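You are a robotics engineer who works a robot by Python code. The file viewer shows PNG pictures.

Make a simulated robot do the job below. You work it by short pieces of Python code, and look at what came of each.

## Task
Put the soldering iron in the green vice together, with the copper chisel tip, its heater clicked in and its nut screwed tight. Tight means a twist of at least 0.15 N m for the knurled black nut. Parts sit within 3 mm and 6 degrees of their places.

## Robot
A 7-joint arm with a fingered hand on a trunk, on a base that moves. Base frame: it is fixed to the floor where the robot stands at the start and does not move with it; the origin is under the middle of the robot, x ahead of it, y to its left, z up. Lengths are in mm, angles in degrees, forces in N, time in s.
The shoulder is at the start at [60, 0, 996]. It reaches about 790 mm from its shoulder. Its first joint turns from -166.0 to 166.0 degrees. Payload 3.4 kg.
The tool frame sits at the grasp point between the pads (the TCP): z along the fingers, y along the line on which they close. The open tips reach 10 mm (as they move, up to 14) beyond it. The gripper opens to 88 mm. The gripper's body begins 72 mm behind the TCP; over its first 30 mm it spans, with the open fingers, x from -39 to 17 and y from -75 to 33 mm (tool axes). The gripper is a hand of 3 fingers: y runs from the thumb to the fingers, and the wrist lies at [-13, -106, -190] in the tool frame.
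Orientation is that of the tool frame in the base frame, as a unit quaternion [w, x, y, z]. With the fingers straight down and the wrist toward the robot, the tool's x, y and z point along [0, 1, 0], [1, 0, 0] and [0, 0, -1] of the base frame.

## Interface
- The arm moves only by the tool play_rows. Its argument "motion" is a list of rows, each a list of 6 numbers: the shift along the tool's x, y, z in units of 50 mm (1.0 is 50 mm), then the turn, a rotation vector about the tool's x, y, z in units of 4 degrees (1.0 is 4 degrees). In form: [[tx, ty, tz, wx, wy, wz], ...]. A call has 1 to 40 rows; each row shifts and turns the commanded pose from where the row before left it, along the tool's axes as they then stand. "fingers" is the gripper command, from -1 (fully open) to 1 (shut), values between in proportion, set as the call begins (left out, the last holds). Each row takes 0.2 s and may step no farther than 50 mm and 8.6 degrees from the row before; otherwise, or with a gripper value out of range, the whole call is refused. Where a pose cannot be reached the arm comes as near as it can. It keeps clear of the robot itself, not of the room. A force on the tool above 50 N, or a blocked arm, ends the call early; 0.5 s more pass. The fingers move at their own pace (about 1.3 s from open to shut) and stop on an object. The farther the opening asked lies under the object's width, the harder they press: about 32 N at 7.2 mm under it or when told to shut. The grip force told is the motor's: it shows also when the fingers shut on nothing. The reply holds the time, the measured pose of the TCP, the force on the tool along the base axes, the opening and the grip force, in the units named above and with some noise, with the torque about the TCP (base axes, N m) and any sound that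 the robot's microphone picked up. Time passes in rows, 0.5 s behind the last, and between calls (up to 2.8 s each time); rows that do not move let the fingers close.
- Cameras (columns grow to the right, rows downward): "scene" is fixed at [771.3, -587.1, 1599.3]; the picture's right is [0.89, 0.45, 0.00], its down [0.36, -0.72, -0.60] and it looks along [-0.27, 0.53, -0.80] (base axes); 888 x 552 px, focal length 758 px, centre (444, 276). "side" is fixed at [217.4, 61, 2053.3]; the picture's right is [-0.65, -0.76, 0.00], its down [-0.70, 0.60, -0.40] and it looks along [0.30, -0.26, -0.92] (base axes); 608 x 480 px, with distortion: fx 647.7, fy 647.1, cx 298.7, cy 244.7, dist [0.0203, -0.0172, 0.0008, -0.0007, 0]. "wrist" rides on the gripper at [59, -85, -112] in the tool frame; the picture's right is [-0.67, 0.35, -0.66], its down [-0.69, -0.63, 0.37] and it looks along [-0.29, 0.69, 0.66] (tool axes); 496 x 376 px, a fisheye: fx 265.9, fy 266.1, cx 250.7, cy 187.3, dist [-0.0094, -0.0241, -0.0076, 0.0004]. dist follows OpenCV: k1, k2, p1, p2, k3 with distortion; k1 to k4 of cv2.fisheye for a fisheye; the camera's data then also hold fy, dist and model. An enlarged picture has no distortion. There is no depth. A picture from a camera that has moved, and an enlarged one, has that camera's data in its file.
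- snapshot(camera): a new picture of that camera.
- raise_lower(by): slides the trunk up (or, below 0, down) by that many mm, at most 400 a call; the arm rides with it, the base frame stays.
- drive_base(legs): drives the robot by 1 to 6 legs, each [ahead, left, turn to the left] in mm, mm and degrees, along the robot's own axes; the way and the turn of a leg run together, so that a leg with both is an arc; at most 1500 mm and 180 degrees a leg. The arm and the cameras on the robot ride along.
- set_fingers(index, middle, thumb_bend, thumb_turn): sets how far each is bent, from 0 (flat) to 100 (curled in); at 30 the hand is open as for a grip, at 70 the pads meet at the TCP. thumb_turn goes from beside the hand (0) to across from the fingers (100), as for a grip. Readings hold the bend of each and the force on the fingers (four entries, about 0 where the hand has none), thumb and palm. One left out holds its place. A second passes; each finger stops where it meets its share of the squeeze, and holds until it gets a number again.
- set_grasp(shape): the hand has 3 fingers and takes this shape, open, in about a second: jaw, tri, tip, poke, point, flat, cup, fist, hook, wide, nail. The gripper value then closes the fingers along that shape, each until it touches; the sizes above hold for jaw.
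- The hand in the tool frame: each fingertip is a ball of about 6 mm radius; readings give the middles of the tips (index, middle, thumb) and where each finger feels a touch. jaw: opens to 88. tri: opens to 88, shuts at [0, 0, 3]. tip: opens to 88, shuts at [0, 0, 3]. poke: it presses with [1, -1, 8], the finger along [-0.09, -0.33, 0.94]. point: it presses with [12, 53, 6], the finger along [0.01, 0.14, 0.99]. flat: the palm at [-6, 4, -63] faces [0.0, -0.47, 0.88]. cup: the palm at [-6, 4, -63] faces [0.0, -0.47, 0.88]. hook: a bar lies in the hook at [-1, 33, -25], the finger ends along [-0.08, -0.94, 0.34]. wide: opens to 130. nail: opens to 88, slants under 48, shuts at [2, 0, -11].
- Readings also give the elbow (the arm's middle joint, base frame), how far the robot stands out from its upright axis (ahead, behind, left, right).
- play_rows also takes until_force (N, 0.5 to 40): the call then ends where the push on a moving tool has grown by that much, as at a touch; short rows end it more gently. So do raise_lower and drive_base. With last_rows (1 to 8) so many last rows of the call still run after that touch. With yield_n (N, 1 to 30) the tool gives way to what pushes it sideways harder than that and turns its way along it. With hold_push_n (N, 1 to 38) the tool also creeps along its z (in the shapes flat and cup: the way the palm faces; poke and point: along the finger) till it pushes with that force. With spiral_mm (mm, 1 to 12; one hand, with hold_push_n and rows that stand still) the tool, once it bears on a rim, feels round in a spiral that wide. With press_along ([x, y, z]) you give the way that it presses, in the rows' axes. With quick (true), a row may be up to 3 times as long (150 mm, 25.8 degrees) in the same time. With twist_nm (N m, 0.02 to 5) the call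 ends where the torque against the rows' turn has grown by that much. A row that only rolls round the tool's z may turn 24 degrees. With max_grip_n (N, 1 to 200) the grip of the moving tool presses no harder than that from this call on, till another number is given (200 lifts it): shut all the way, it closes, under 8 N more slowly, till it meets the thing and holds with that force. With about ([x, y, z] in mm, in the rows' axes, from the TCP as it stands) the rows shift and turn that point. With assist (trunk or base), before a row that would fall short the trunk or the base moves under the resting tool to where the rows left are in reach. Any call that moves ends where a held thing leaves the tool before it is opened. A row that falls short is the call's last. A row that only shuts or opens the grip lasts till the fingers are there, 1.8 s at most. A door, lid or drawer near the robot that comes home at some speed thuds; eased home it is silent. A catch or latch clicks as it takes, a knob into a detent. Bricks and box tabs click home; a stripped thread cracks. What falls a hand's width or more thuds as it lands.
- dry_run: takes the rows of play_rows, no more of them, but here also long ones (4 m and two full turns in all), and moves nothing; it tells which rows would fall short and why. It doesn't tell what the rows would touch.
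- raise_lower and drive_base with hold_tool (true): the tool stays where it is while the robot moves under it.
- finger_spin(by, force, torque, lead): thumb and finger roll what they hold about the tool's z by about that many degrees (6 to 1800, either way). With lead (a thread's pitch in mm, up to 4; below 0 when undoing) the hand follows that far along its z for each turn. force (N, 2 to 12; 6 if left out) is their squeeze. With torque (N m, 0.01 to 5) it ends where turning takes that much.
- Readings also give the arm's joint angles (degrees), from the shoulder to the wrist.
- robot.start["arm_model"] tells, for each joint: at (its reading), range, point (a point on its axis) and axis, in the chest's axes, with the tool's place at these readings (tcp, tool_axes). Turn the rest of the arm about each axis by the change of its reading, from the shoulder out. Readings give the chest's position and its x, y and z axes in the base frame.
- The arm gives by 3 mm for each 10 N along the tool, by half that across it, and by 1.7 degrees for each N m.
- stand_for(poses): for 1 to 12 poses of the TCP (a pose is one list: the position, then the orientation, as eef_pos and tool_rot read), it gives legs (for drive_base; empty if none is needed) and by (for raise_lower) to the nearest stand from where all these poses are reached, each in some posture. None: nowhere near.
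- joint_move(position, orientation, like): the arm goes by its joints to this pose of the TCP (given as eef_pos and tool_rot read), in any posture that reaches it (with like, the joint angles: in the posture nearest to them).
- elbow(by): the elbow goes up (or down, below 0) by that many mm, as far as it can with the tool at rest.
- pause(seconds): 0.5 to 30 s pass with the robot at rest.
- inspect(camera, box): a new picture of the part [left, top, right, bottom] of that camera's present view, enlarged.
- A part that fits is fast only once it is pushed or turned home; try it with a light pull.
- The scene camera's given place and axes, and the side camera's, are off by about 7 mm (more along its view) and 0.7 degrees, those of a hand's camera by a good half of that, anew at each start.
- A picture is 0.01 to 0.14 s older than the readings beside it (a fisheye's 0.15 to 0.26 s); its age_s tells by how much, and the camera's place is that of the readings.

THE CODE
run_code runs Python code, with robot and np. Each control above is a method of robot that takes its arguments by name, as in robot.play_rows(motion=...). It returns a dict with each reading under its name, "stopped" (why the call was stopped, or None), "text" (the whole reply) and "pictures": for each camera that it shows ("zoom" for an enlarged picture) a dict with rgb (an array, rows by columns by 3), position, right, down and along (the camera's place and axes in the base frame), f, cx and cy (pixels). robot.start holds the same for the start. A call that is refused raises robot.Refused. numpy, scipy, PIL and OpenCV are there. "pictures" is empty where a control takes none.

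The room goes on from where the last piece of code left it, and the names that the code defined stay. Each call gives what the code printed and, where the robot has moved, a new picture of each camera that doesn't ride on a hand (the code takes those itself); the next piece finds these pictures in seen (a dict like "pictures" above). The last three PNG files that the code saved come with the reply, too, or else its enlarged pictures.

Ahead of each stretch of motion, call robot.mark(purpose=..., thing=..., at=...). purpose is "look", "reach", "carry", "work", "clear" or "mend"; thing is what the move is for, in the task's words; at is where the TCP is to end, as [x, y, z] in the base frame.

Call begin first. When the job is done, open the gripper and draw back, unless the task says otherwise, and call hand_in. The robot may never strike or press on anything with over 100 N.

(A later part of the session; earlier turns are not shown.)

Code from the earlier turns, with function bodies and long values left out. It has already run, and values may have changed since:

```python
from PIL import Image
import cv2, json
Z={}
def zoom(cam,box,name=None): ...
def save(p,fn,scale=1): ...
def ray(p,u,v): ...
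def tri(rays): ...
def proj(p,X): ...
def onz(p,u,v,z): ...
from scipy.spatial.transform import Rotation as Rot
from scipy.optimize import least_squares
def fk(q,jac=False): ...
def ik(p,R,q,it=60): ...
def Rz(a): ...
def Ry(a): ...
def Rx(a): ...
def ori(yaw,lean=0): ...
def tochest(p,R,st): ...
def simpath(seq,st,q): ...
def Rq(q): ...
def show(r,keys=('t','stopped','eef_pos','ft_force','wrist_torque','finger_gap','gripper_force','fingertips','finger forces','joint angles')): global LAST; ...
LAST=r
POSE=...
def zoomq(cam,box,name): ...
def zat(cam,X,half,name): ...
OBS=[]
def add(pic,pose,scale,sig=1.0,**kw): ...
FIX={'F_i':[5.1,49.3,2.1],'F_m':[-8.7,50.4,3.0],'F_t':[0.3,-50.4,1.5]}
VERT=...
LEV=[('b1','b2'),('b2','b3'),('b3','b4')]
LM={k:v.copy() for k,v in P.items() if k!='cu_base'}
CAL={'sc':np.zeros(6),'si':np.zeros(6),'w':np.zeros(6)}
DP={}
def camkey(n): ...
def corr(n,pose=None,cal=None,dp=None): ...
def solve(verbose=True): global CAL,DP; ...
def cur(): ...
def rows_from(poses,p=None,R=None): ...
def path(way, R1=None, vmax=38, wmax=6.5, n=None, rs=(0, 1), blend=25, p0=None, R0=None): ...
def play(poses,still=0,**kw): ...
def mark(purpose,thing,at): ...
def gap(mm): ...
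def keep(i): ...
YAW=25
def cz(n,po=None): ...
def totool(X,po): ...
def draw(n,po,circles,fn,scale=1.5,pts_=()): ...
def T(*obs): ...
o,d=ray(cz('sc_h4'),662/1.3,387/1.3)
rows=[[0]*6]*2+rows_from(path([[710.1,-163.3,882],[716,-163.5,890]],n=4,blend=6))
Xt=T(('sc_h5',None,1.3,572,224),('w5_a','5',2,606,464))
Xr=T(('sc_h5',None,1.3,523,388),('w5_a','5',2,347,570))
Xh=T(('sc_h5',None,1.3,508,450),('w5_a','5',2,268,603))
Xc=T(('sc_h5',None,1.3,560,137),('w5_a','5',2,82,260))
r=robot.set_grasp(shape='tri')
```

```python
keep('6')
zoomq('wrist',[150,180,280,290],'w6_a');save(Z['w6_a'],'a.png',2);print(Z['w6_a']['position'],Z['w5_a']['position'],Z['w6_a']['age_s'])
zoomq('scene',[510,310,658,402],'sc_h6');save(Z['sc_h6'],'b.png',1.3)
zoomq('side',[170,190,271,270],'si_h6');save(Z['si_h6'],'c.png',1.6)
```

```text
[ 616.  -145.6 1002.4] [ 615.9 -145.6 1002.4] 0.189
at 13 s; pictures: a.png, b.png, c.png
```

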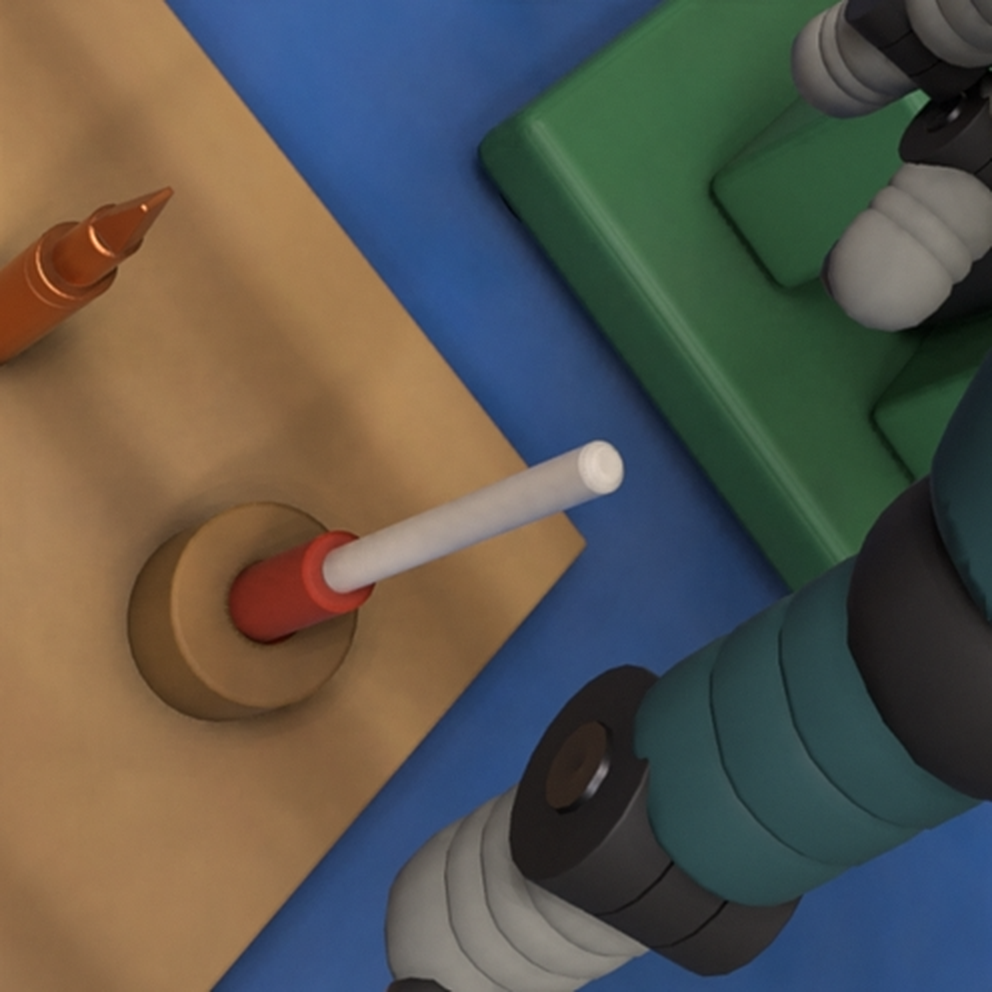

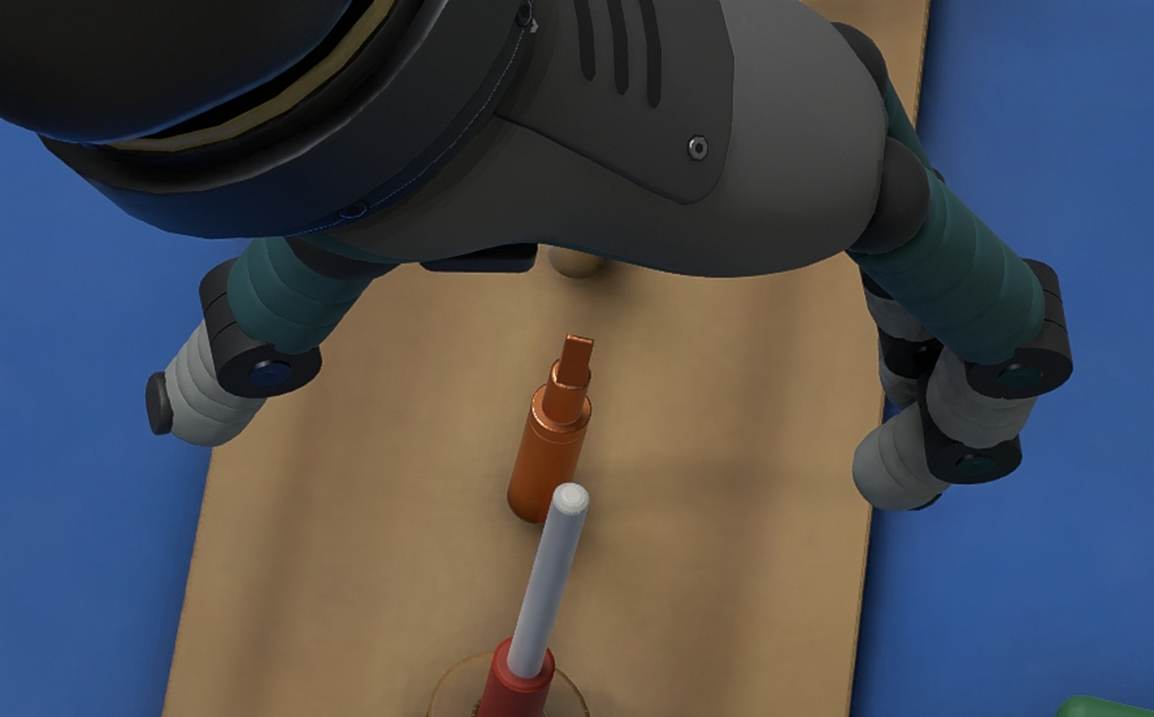

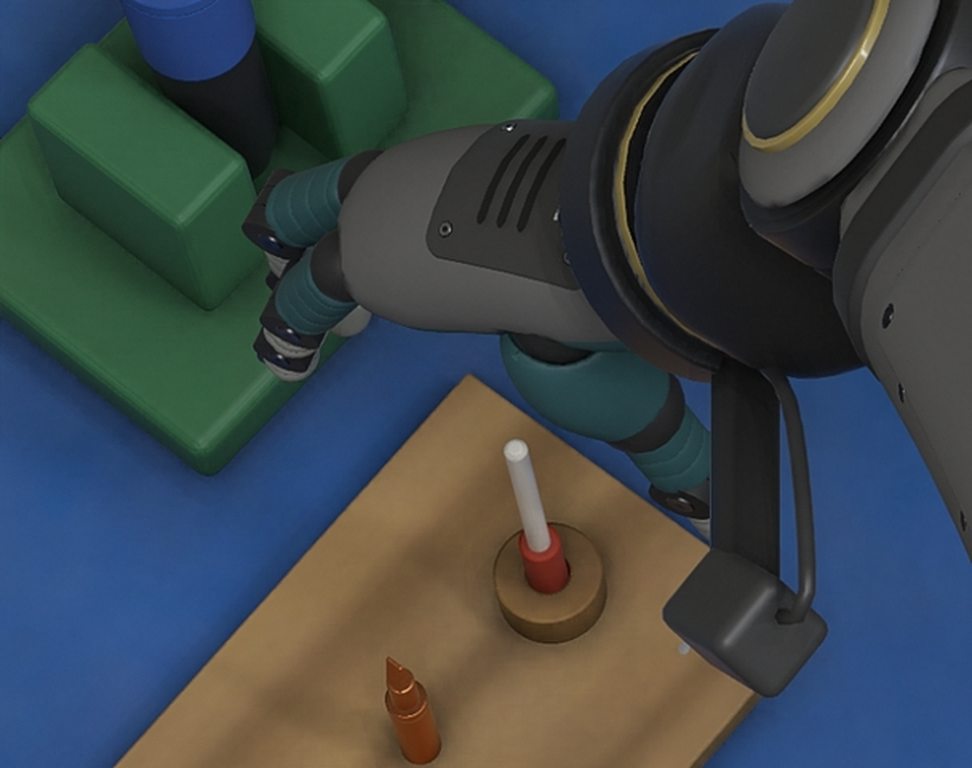

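```python
for k,v in dict(heater_top2=Xt,red_top2=Xr,holder_top2=Xh,cu_top2=[710.5,-120,837],cu_shoulder2=Xc,b4b=[775,-180,787],b3b=[676,-201,787]).items():LM[k]=np.array(v,float)
add('sc_h5','6',1.3,1.0,heater_top2=(572,224),red_top2=(523,388),holder_top2=(508,450),b3b=(134,597))
add('sc_h6','6',1.3,1.0,heater_top2=(572,496),red_top2=(523,660),cu_top2=(580,339),cu_shoulder2=(561,407),T_s2=(698,148))
add('w6_a','6',2,1.0,heater_top2=(603,466),red_top2=(344,572),holder_top2=(264,605),b4b=(585,544),cu_top2=(168,189),cu_shoulder2=(78,261))
add('si_h6','6',1.6,1.0,heater_top2=(515,449),red_top2=(539,543),holder_top2=(549,572),b4b=(469,374),cu_top2=(393,660),T_s1=(446,229),T_s2=(509,127))
add('w3_c','3',1.5,1.0,heater_top=(619,288),red_top=(213,446),holder_top=(99,487))
add('sc_h3','3',1.3,1.0,T_s2=(675,136),red_top=(540,480))
FIX.update(F_i3=[1.1,14.7,2.9],F_t3=[0.8,-16.4,2.0])
add('w3_c','3',1.5,3,F_i3=(499,214));add('w3_c','3',1.5,6,F_t3=(358,519));add('sc_h3','3',1.3,3.5,F_i3=(672,374),F_t3=(448,369))
VERT+=[('heater_top2','red_top2',0.4),('red_top2','holder_top2',0.3),('cu_top2','cu_shoulder2',0.1)]
LEV+=[('b4','b4b'),('b3','b3b'),('heater_top','heater_top2'),('holder_top','holder_top2'),('red_top','red_top2'),('cu_top','cu_top2'),('cu_shoulder','cu_shoulder2')]
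import inspect as _i
PSIG=np.array([.7,.7,.7,.25,.25,.25])
def solve(verbose=True):
    global CAL,DP
    lk=sorted({o[2] for o in OBS if o[2] not in FIX});pk=sorted({o[1] for o in OBS})
    x0=np.concatenate([CAL['sc'],CAL['si'],CAL['w']]+[DP.get(k,np.zeros(6)) for k in pk]+[LM[k] for k in lk])
    def un(x):
        cal={'sc':x[:6],'si':x[6:12],'w':x[12:18]};dp={k:x[18+6*i:24+6*i] for i,k in enumerate(pk)};o=18+6*len(pk)
        return cal,dp,{k:x[o+3*i:o+3+3*i] for i,k in enumerate(lk)}
    def f(x):
        cal,dp,lm=un(x);res=[];cache={}
        for n,po,k,u,v,s in OBS:
            if (n,po) not in cache:cache[n,po]=corr(n,po,cal,dp[po])
            X=FIX[k] if k in FIX else lm[k]
            if k[:2] in('T_','F_'):
                X=POSE[po][0]+dp[po][:3]+Rot.from_rotvec(np.radians(dp[po][3:])).apply(POSE[po][1]@np.array(X))
            res.append((proj(cache[n,po],X)-[u,v])/s)
        for a,b,s in VERT:res.append((lm[a]-lm[b])[:2]/s)
        for a,b in LEV:res.append([(lm[a]-lm[b])[2]/0.1])
        for c,s in(('sc',1),('si',1),('w',.6)):res.append(cal[c]/(s*np.array([5,5,9,.5,.5,.5])))
        for k in pk:res.append(dp[k]/PSIG)
        return np.concatenate(res)
    s=least_squares(f,x0,loss='soft_l1',f_scale=2,max_nfev=15)
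    CAL,DP,lm=un(s.x);LM.update(lm)
    sd=np.sqrt(np.diag(np.linalg.inv(s.jac.T@s.jac)));c2,_,l2=un(sd)
    rr=f(s.x)
    if verbose:
        print('rms',np.sqrt(np.mean(rr[:2*len(OBS)]**2)))
        for c in CAL:print(c,np.round(CAL[c],2),np.round(c2[c],2))
        for k in pk:print('pose',k,np.round(DP[k],2))
        for k in lk:print(k,np.round(LM[k],1),np.round(l2[k],1))
        for i,o in enumerate(OBS):
            if np.abs(rr[2*i:2*i+2]).max()>2.5:print('  out',o[:3],np.round(rr[2*i:2*i+2],1))
solve()
```

```text
rms 0.8525736641166113
sc [-3.35  1.83  9.61 -0.43 -0.14  0.62] [1.36 1.51 1.28 0.11 0.1  0.09]
si [ 0.2  -0.34  0.49 -0.02 -0.22 -0.72] [2.05 2.27 2.07 0.11 0.1  0.11]
w [-2.03  3.3  -5.69 -0.37  0.37  0.18] [0.49 0.5  0.58 0.15 0.15 0.15]
pose 0 [-0.05 -0.32  0.07 -0.18  0.06 -0.37]
pose 1 [ 0.34  0.25  0.65  0.02 -0.08 -0.33]
pose 2 [ 0.16 -0.81  0.53  0.12 -0.28 -0.05]
pose 3 [-0.14  0.43 -1.4  -0.59 -0.01  0.08]
pose 6 [-0.25  0.4  -0.11  0.41  0.26  0.2 ]
T_s1 [  4.3  -0.3 -96.8] [0.4 0.4 0.6]
T_s2 [-20.6  -0.4 -95.6] [0.4 0.4 0.6]
T_s3 [ -20.9  -26.2 -112.1] [0.6 0.5 0.8]
T_s4 [   3.8  -28.2 -109.4] [0.4 0.4 0.6]
b1 [722.2  51.7 787.4] [0.7 0.7 0.8]
b2 [624.7  34.  787.4] [0.7 0.7 0.8]
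b3 [ 666.7 -201.7  787.4] [0.5 0.5 0.7]
b3b [ 678.4 -204.1  787.4] [0.5 0.5 0.8]
b4 [ 765.1 -183.9  787.4] [0.7 0.6 0.8]
b4b [ 775.5 -181.9  787.4] [0.7 0.6 0.8]
cu_shoulder [ 702.7 -119.4  816.4] [0.5 0.5 0.7]
cu_shoulder2 [ 710.3 -120.4  816.4] [0.5 0.5 0.7]
cu_top [ 702.7 -119.4  837.4] [0.5 0.5 0.7]
cu_top2 [ 710.4 -120.5  837.4] [0.5 0.5 0.7]
flange [686.6 -30.6 789.9] [0.6 0.6 0.8]
handle_top [ 847.4 -172.2  911.8] [0.6 0.6 0.7]
heater_top [ 710.3 -163.5  867.7] [0.5 0.5 0.6]
heater_top2 [ 720.1 -164.   867.7] [0.5 0.5 0.6]
holder_top [ 710.4 -163.7  800.2] [0.5 0.5 0.7]
holder_top2 [ 720.2 -164.3  800.2] [0.5 0.5 0.7]
nut_top [678.4  13.7 807.5] [0.6 0.7 0.8]
red_top [ 710.4 -163.8  818.8] [0.5 0.5 0.7]
red_top2 [ 720.  -164.   818.8] [0.5 0.5 0.7]
sleeve_top [686.6 -30.6 854. ] [0.6 0.6 0.7]
st_top [694.4 -75.  840.4] [0.5 0.5 0.7]
  out ('w0_b', '0', 'b3') [3.7 0.2]
  out ('w2_a', '2', 'cu_top') [-3.4  2.1]
  out ('w2_c', '2', 'F_i2') [ 0.8 -3.1]
  out ('w6_a', '6', 'cu_top2') [-2.2  2.9]
  out ('w3_c', '3', 'F_i3') [-3.6  0.9]
at 13 s; pictures: none, as the robot has not moved
```

```python
tg=[718.7,-164.7,819.3]
mark('reach','heater',tg)
r=play(path([[718.7,-164.7,872],tg],ori(YAW),n=6,blend=10),still=2,fingers=gap(22))
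keep('7')
zoomq('wrist',[200,190,280,270],'w7');save(Z['w7'],'a.png',2)
zoomq('scene',[510,335,658,427],'sc_h7');save(Z['sc_h7'],'b.png',1.3)
zoomq('side',[180,200,281,280],'si_h7');save(Z['si_h7'],'c.png',1.6)
```

```text
{'t': 15.1, 'stopped': None, 'eef_pos': [718.7, -164.4, 818.6], 'ft_force': [-0.4, 0.6, 0.6], 'wrist_torque': [0.0, -0.02, -0.01], 'finger_gap': 20.2, 'gripper_force': 0.1, 'fingertips': [[6.5, 14.6, 3.0], [-6.9, 14.5, 2.2], [1.0, -13.2, 1.6]], 'finger forces': [0.0, 0.1, 0.0, 0.0, 0.0, 0.1], 'joint angles': [40.6, 18.2, 6.4, 123.8, 66.0, 27.1, -105.5]}
  rot vs down (deg): [25.58  0.12  0.19]
  | mean force: [0.13, 0.14, -0.33]
  | joints allow a turn about the tool's z of: [30.0, -170.0]
at 15 s; pictures: scene, side, a.png, b.png, c.png
```

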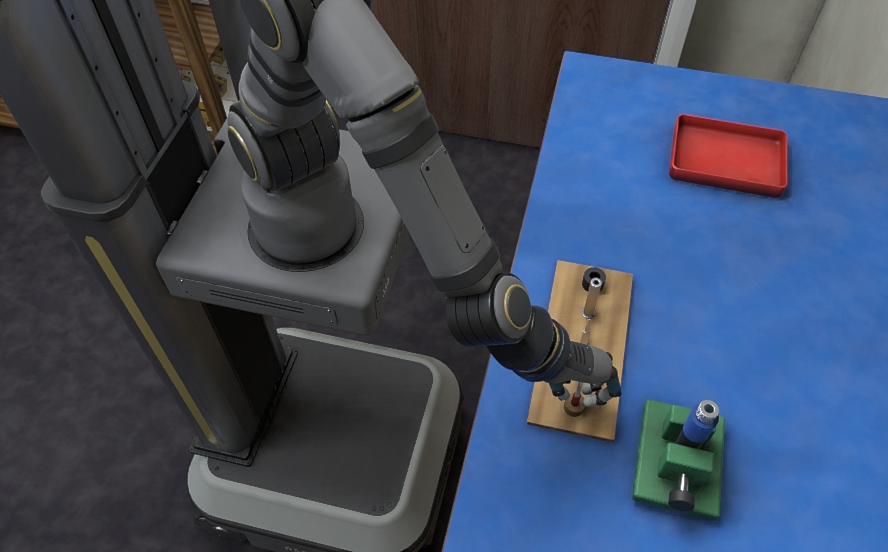

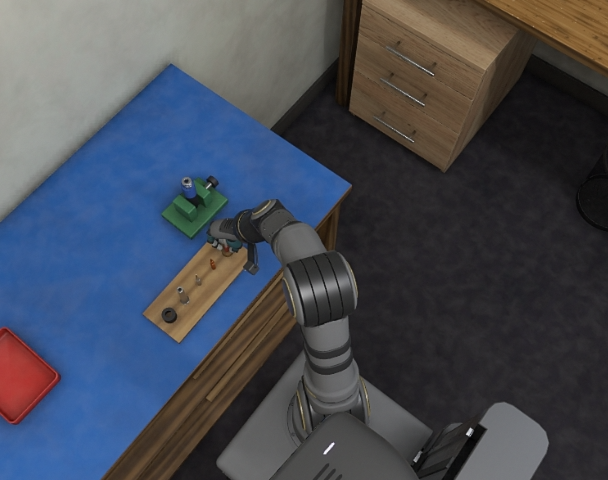

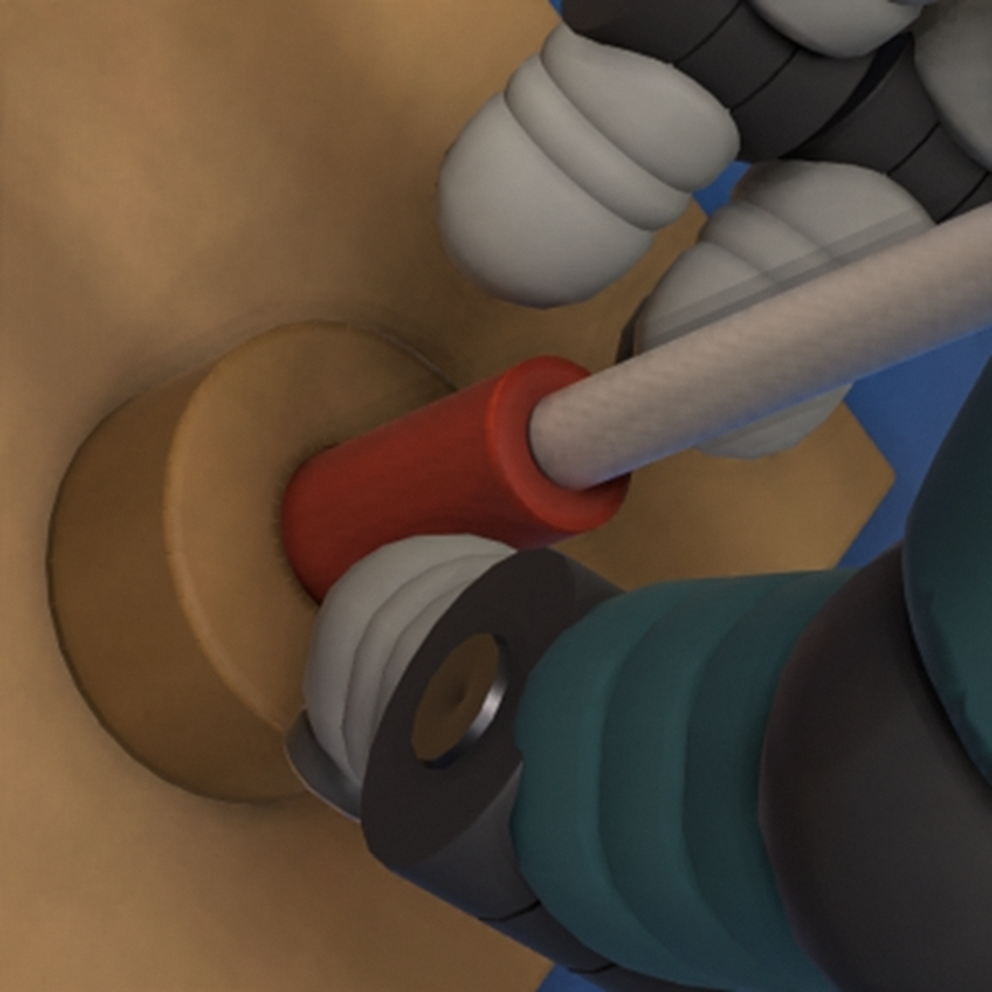

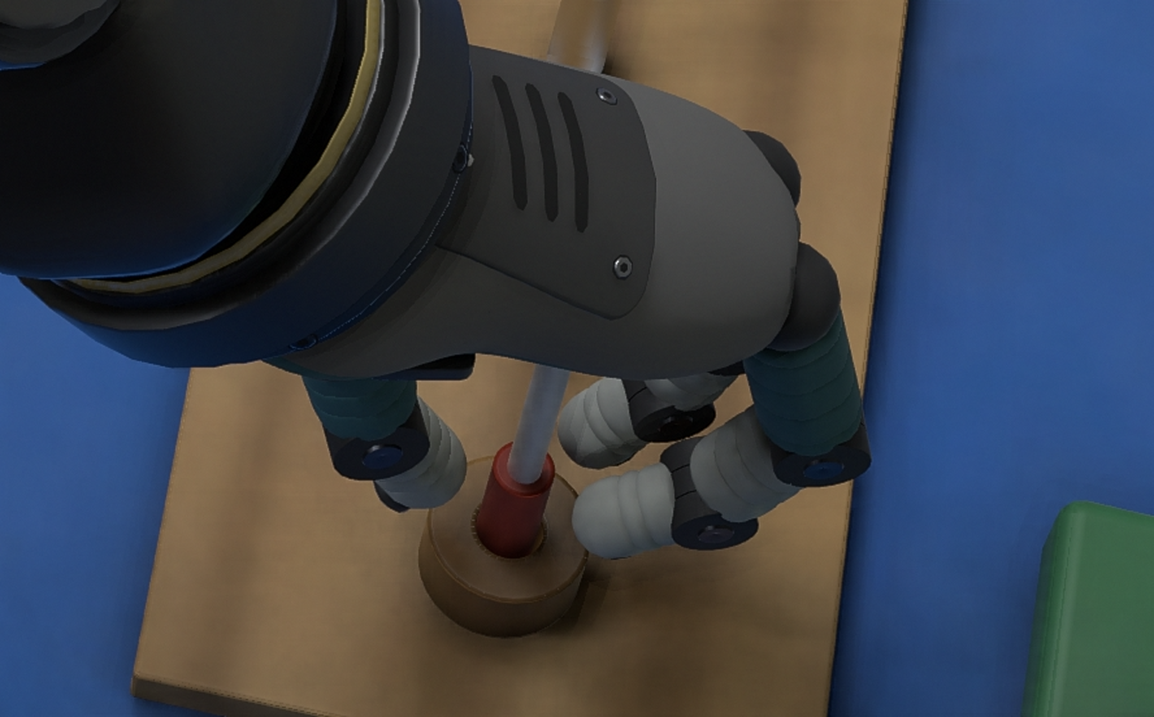

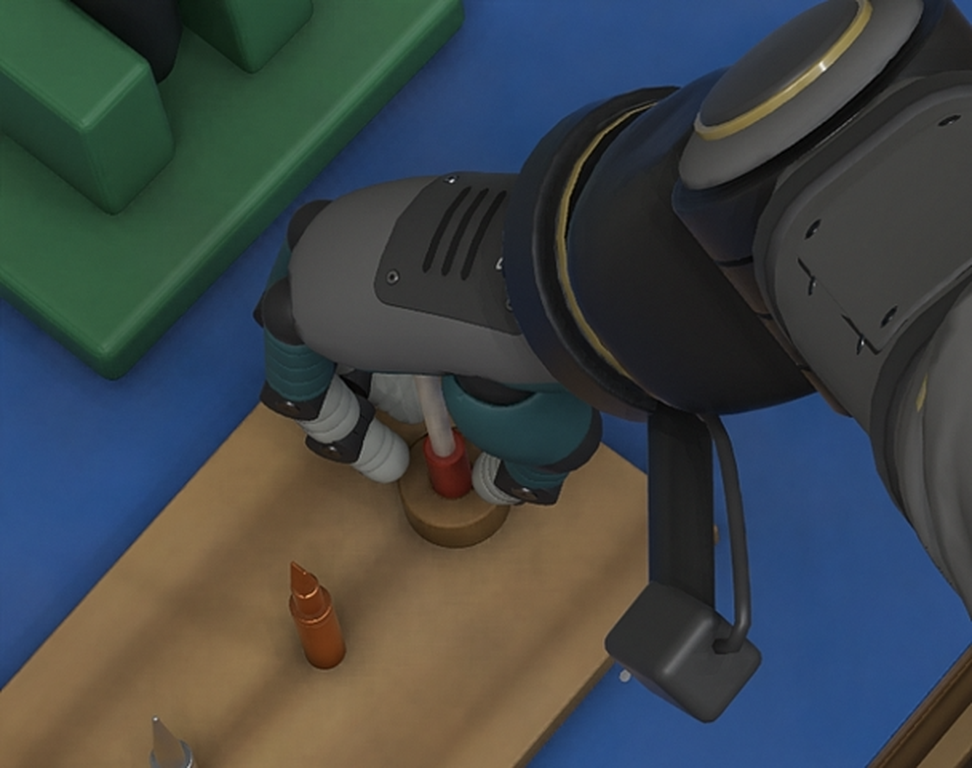

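```python
def tips(po,r=None):
    r=r or LAST
    for k,f in zip('imt',r['fingertips']):FIX['F_%s%s'%(k,po)]=f
def posefit(po):
    ob=[o for o in OBS if o[1]==po]
    def f(dp):
        res=[]
        for n,_,k,u,v,s in ob:
            X=FIX[k] if k in FIX else LM[k]
            if k[:2] in('T_','F_'):X=POSE[po][0]+dp[:3]+Rot.from_rotvec(np.radians(dp[3:])).apply(POSE[po][1]@np.array(X))
            res.append((proj(corr(n,po,CAL,dp),X)-[u,v])/s)
        return np.concatenate(res+[dp/PSIG])
    s=least_squares(f,np.zeros(6),loss='soft_l1',f_scale=2);DP[po]=s.x
    print('pose',po,np.round(s.x,2));rr=f(s.x)
    print('  ',[(o[0],o[2],np.round(rr[2*i:2*i+2],1).tolist()) for i,o in enumerate(ob) if np.abs(rr[2*i:2*i+2]).max()>1.5])
def true(po):
    dp=DP.get(po,np.zeros(6));return POSE[po][0]+dp[:3],Rot.from_rotvec(np.radians(dp[3:])).as_matrix()@POSE[po][1]
def intool(X,po):
    p,R=true(po);return R.T@(np.array(X)-p)
tips('7')
add('w7','7',2,1.5,red_top2=(563,441),holder_top2=(352,531),b4b=(897,476))
add('w7','7',2,4,F_i7=(546,202),F_m7=(742,352),F_t7=(420,652))
add('sc_h7','7',1.3,1.0,T_s1=(606,95),T_s2=(623,267),red_top2=(523,466))
add('sc_h7','7',1.3,3,F_i7=(598,428),F_m7=(612,518),F_t7=(420,463))
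add('si_h7','7',1.6,1.0,T_s1=(393,277),T_s2=(451,179))
add('si_h7','7',1.6,2,F_i7=(385,459),F_t7=(498,478))
posefit('7');print(np.round(intool(LM['red_top2'],'7'),1),np.round(intool(LM['heater_top2'],'7'),1))
```

```text
pose 7 [-0.45  0.24  0.52  0.14  0.09  0.2 ]
   [('w7', 'red_top2', [2.1, -1.2]), ('w7', 'b4b', [-2.8, -0.4]), ('w7', 'F_i7', [-1.8, -2.3]), ('w7', 'F_m7', [-4.0, -1.0]), ('sc_h7', 'F_i7', [1.9, 0.9]), ('si_h7', 'F_i7', [-2.4, -1.1]), ('si_h7', 'F_t7', [1.6, 0.9])]
[-0.6  1.6  0.3] [ -0.3   1.6 -48.6]
at 15 s; pictures: none, as the robot has not moved
```

```python
r=robot.play_rows(motion=[[-0.3/50,-0.5/50,2.0/50,0,0,0],[0]*6]);show(r)
r=robot.play_rows(motion=[[0]*6]*4,fingers=1,max_grip_n=7);show(r)
keep('8')
zoomq('wrist',[200,190,280,270],'w8');save(Z['w8'],'a.png',2)
zoomq('scene',[510,335,658,427],'sc_h8');save(Z['sc_h8'],'b.png',1.3)
```

```text
{'t': 15.7, 'stopped': None, 'eef_pos': [718.8, -164.1, 816.3], 'ft_force': [0.4, -0.2, 0.0], 'wrist_torque': [0.05, 0.01, 0.02], 'finger_gap': 20.2, 'gripper_force': 0.1, 'fingertips': [[8.9, 17.0, 3.0], [-6.6, 17.1, 2.4], [-0.2, -16.7, 3.9]], 'finger forces': [0.0, 0.1, 0.1, 0.0, 0.1, 0.0], 'joint angles': [40.8, 18.6, 6.5, 123.7, 66.6, 27.0, -106.3]}
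  rot vs down (deg): [25.58  0.12  0.19]
  | joints allow a turn about the tool's z of: [20.0, -170.0]
{'t': 17.5, 'stopped': None, 'eef_pos': [718.8, -164.1, 816.1], 'ft_force': [-0.3, 0.6, 0.2], 'wrist_torque': [-0.01, 0.02, 0.04], 'finger_gap': 0.3, 'gripper_force': 7.0, 'fingertips': [[8.1, 7.0, 4.1], [-6.9, 7.5, 2.8], [-0.1, -6.1, 3.4]], 'finger forces': [4.5, 4.3, 0.0, 0.0, 6.6, 0.0], 'joint angles': [40.8, 18.7, 6.5, 123.7, 66.6, 27.0, -106.3]}
  rot vs down (deg): [25.58  0.06  0.1 ]
  | mean force: [0.17, 0.03, 0.22]
  | joints allow a turn about the tool's z of: [20.0, -170.0]
at 18 s; pictures: scene, side, a.png, b.png
```

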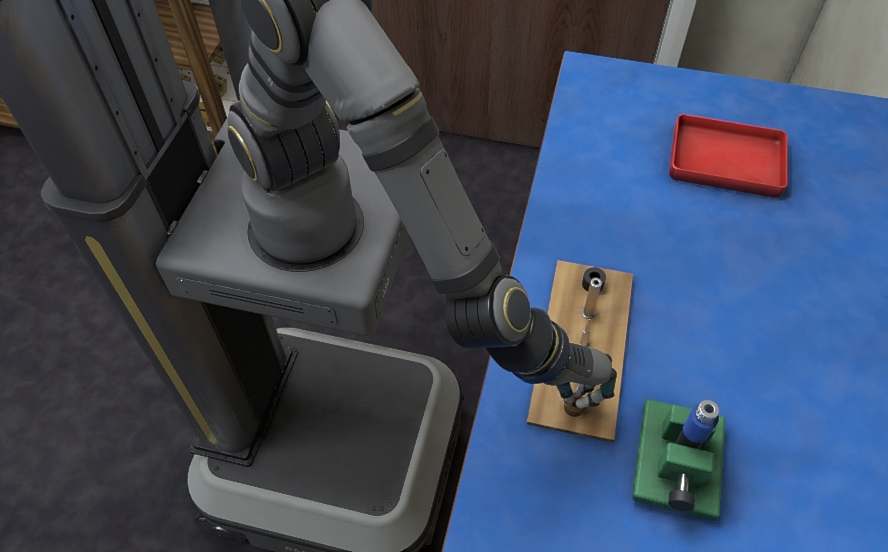

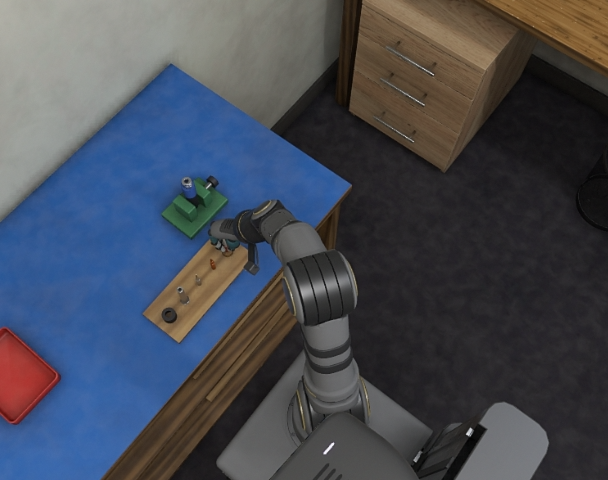

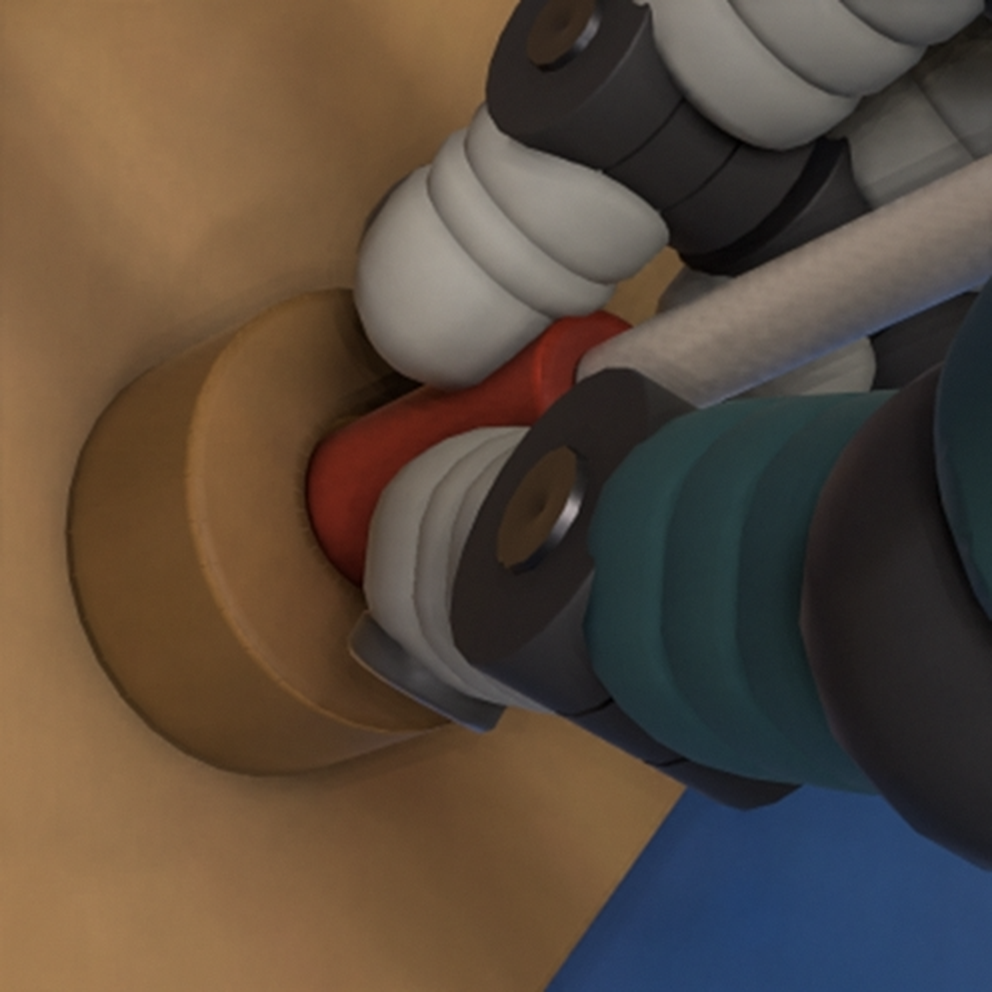

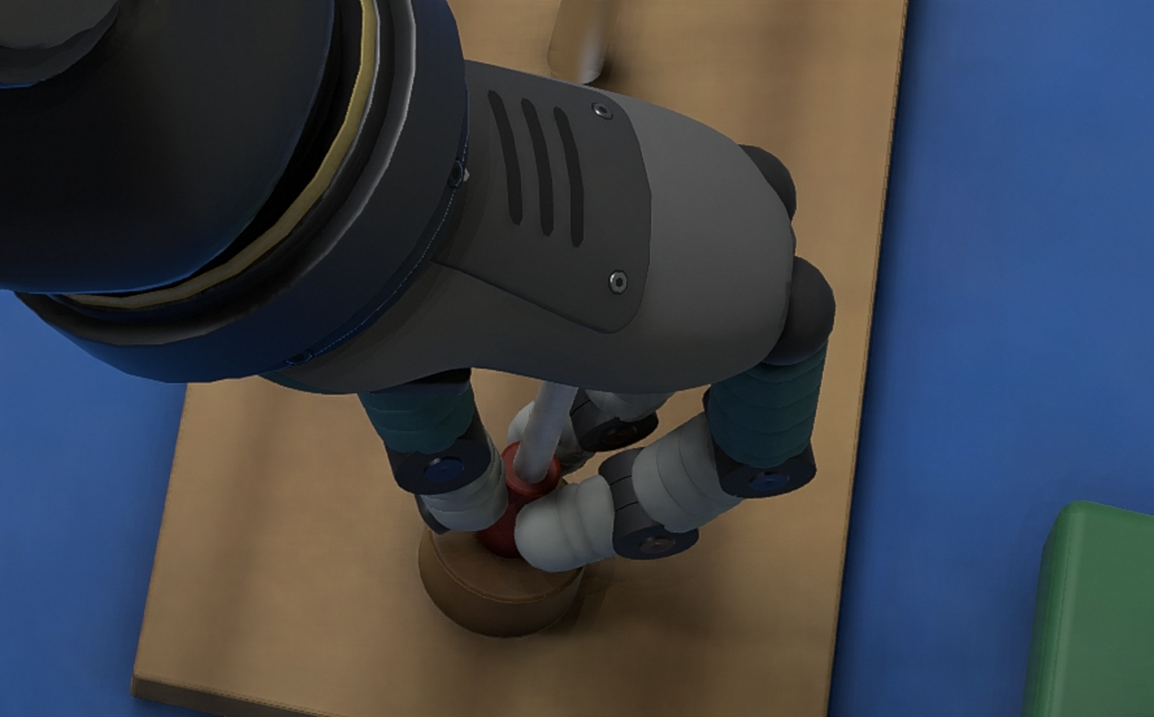

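```python
from scipy.ndimage import map_coordinates,gaussian_filter
def edge_near(n,uv,nrm,half):
    im=Z[n].setdefault('sm',None)
    if im is None: im=Z[n]['sm']=gaussian_filter(Z[n]['rgb'].astype(float),(0.8,0.8,0))
    t=np.arange(-half,half+.01,0.25);tg=np.array([-nrm[1],nrm[0]]);pr=0
    for o in(-1.5,0,1.5):
        q=uv[None]+t[:,None]*nrm+o*tg-0.5
        pr=pr+np.stack([map_coordinates(im[...,c],[q[:,1],q[:,0]],order=1,mode='nearest') for c in range(3)],1)/3
    g=np.linalg.norm(np.gradient(pr,axis=0),axis=1)*4;i=np.argmax(g)
    lo,hi=max(i-6,0),min(i+7,len(t));w=np.clip(g[lo:hi]-0.6*g[i],0,None)
    return uv+nrm*(t[lo:hi]@w/max(w.sum(),1e-9)),g[i]
def edgeline(n,sc,a,b,half=4,N=12):
    # refine a hand-picked straight edge (display coords); returns points in picture coords
    a=np.array(a)/sc;b=np.array(b)/sc;d=(b-a)/np.linalg.norm(b-a);nr=np.array([-d[1],d[0]])
    Q=np.array([edge_near(n,a+(b-a)*t,nr,half)[0] for t in np.linspace(0,1,N)])
    s=(Q-a)@d;e=(Q-a)@nr;c=least_squares(lambda c:c[0]+c[1]*s-e,[np.median(e),0],loss='cauchy',f_scale=.3).x
    ok=np.abs(c[0]+c[1]*s-e)<.8
    if ok.sum()<N*.7:print('weak edge',n,a*sc,ok.sum())
    return Q[ok]
def fitaxis(edges,X0,z0):
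    # edges: (pic,pose,points,radius); axis through (x,y,z0) with slopes
    RS=[(*ray(cz(n,po),*q),r,n) for n,po,Q,r in edges for q in Q]
    def f(x):
        a=np.array([x[2],x[3],1.]);a/=np.linalg.norm(a);c=np.array([x[0],x[1],z0]);out=[]
        for o,d,r,n in RS:
            m=np.cross(d,a);out.append(abs((c-o)@m)/np.linalg.norm(m)-r)
        return np.array(out)
    s=least_squares(f,[X0[0],X0[1],0,0],loss='soft_l1',f_scale=.1);rr=f(s.x);i=0;m=[]
    for n,po,Q,r in edges:m.append(round(float(rr[i:i+len(Q)].mean()),2));i+=len(Q)
    a=np.array([s.x[2],s.x[3],1.]);a/=np.linalg.norm(a)
    print('axis at z',z0,np.round(s.x[:2],2),'tilt deg',np.round(np.degrees(np.arctan(s.x[2:])),2),'res',m)
    return np.array([s.x[0],s.x[1],z0]),a
DP['8']=DP['7'].copy()
zoomq('wrist',[225,180,305,260],'w8b');save(Z['w8b'],'a.png',2)
zoomq('side',[180,200,281,280],'si_h8');save(Z['si_h8'],'c.png',1.6)
```

```text
at 18 s; pictures: a.png, c.png
```

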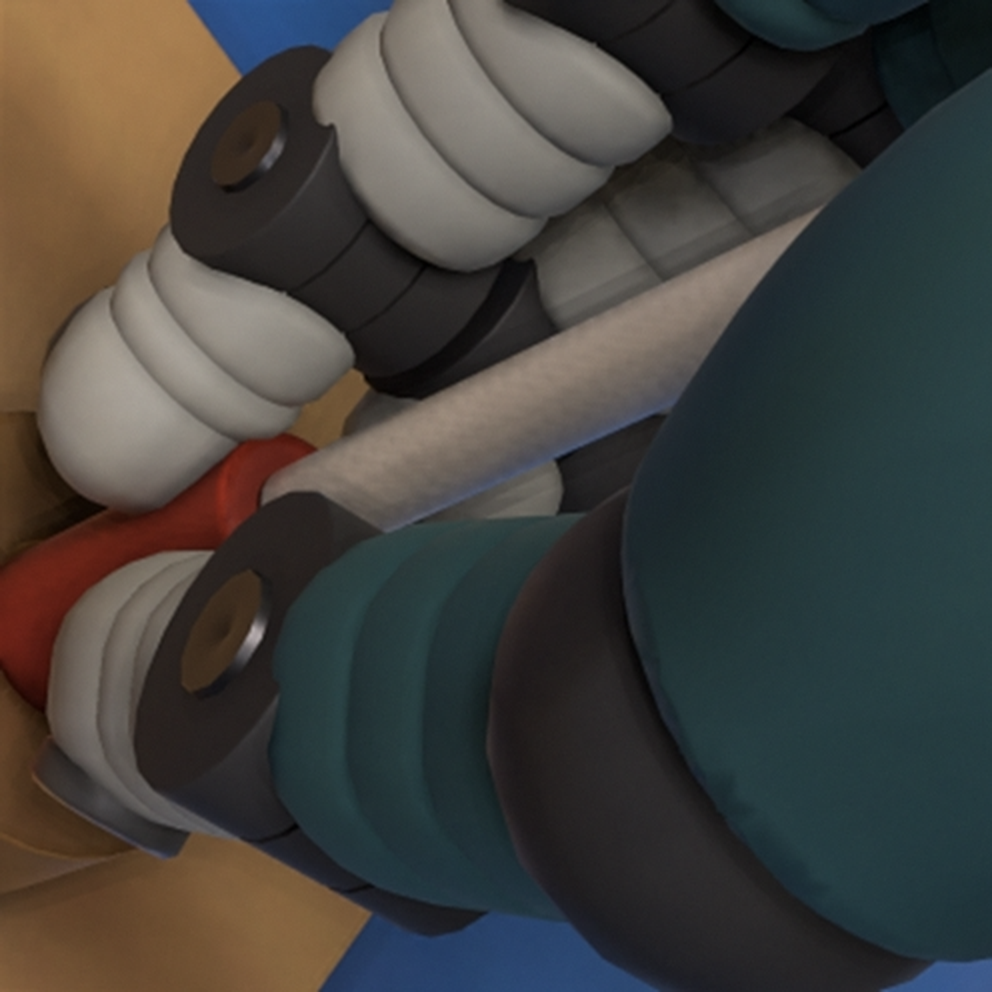

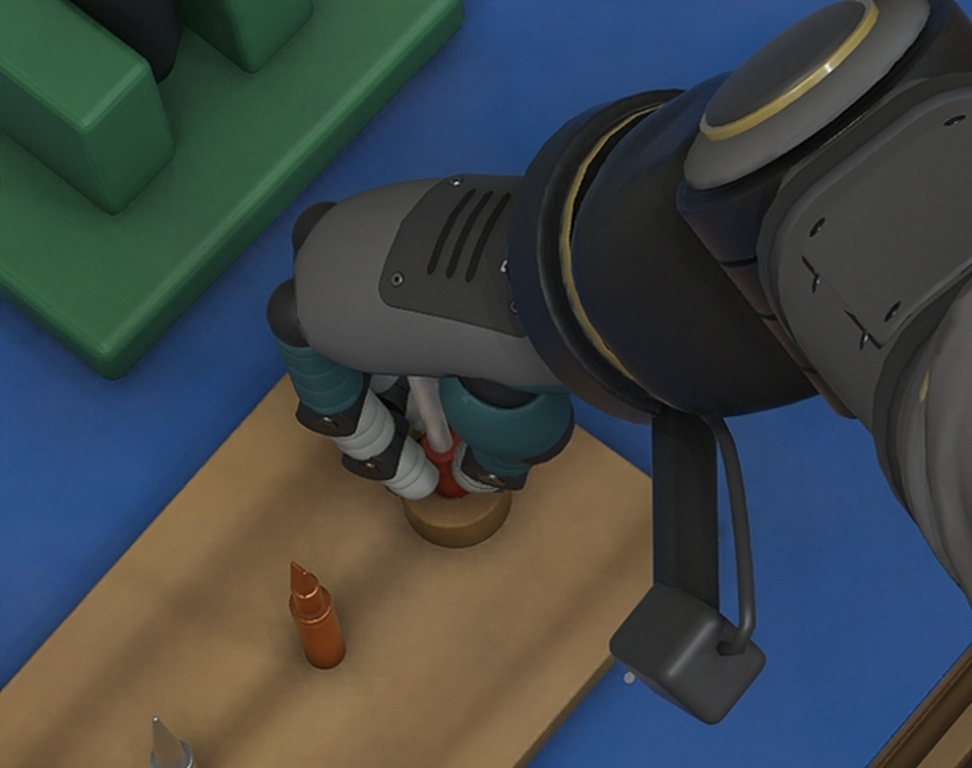

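```python
E=[('w8b','8',edgeline('w8b',2,(285,469),(800,216)),2.5),('w8b','8',edgeline('w8b',2,(400,526),(655,414)),2.5),
   ('sc_h8',None,edgeline('sc_h8',1.3,(517,455),(544,388),half=3),2.5),('sc_h8',None,edgeline('sc_h8',1.3,(549,464),(575,393),half=3),2.5)]
c,a=fitaxis(E,[721,-164],818.8)
p,R=true('8');print('in tool',np.round(R.T@(c-p),2),np.round(R.T@a,3),'bottom',np.round(c-31.5*a,1))
```

```text
axis at z 818.8 [ 720.9  -164.25] tilt deg [2.18 1.23] res [-0.0, -0.0, -0.02, -0.01]
in tool [-1.46  2.12 -2.19] [ 0.007  0.042 -0.999] bottom [ 719.7 -164.9  787.3]
at 18 s; pictures: none, as the robot has not moved
```

```python
def align(R,a_tool):
    a=R@a_tool;ax=np.cross(a,[0,0,1]);s=np.linalg.norm(ax)
    return Rot.from_rotvec(ax/s*np.arctan2(s,a[2])).as_matrix()@R
a_t=R.T@a;b_t=R.T@(c-31.5*a-p)
H=LM['handle_top'].copy()
R1=align(ori(YAW),a_t);tg=H+[0,0,5]-R1@b_t
mark('carry','heater',tg)
p0,_=cur()
ps=path([p0+a*60,[785,-168,965],[tg[0],tg[1],970],tg],R1,rs=(0.2,0.85),blend=35,vmax=32)
print(len(ps),robot.dry_run(motion=rows_from(ps))['text'])
r=play(ps,still=2,max_grip_n=14)
keep('9')
def look(po,X,hw=42,hs=60):
    zat('wrist',X,hw,'w'+po);save(Z['w'+po],'a.png',2)
    zat('scene',X+[0,0,8],hs,'sc_'+po);save(Z['sc_'+po],'b.png',1.3)
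    zat('side',X+[0,0,8],50,'si_'+po);save(Z['si_'+po],'c.png',1.6)
look('9',H+[0,0,18])
```

```text
12 every row is in reach
fingertips at the last pose, as now bent (base frame): [[848.0, -163.0, 944.0], [854.0, -177.0, 945.0], [839.0, -176.0, 945.0]]
{'t': 20.4, 'stopped': None, 'eef_pos': [844.2, -173.7, 947.6], 'ft_force': [-0.1, 0.2, 0.7], 'wrist_torque': [0.0, 0.03, 0.03], 'finger_gap': 0.3, 'gripper_force': 14.1, 'fingertips': [[7.2, 1.6, 2.2], [-7.7, 2.4, 0.9], [0.2, 0.7, -0.3]], 'finger forces': [6.6, 0.0, 0.1, 0.0, 0.1, 0.1], 'joint angles': [31.1, 26.2, 1.1, 85.2, 37.8, 44.4, -64.3]}
  rot vs down (deg): [24.58 -2.52  0.53]
  | mean force: [0.13, 0.09, -0.18]
  | joints allow a turn about the tool's z of: [140.0, -60.0]
at 20 s; pictures: scene, side, a.png, b.png, c.png
```

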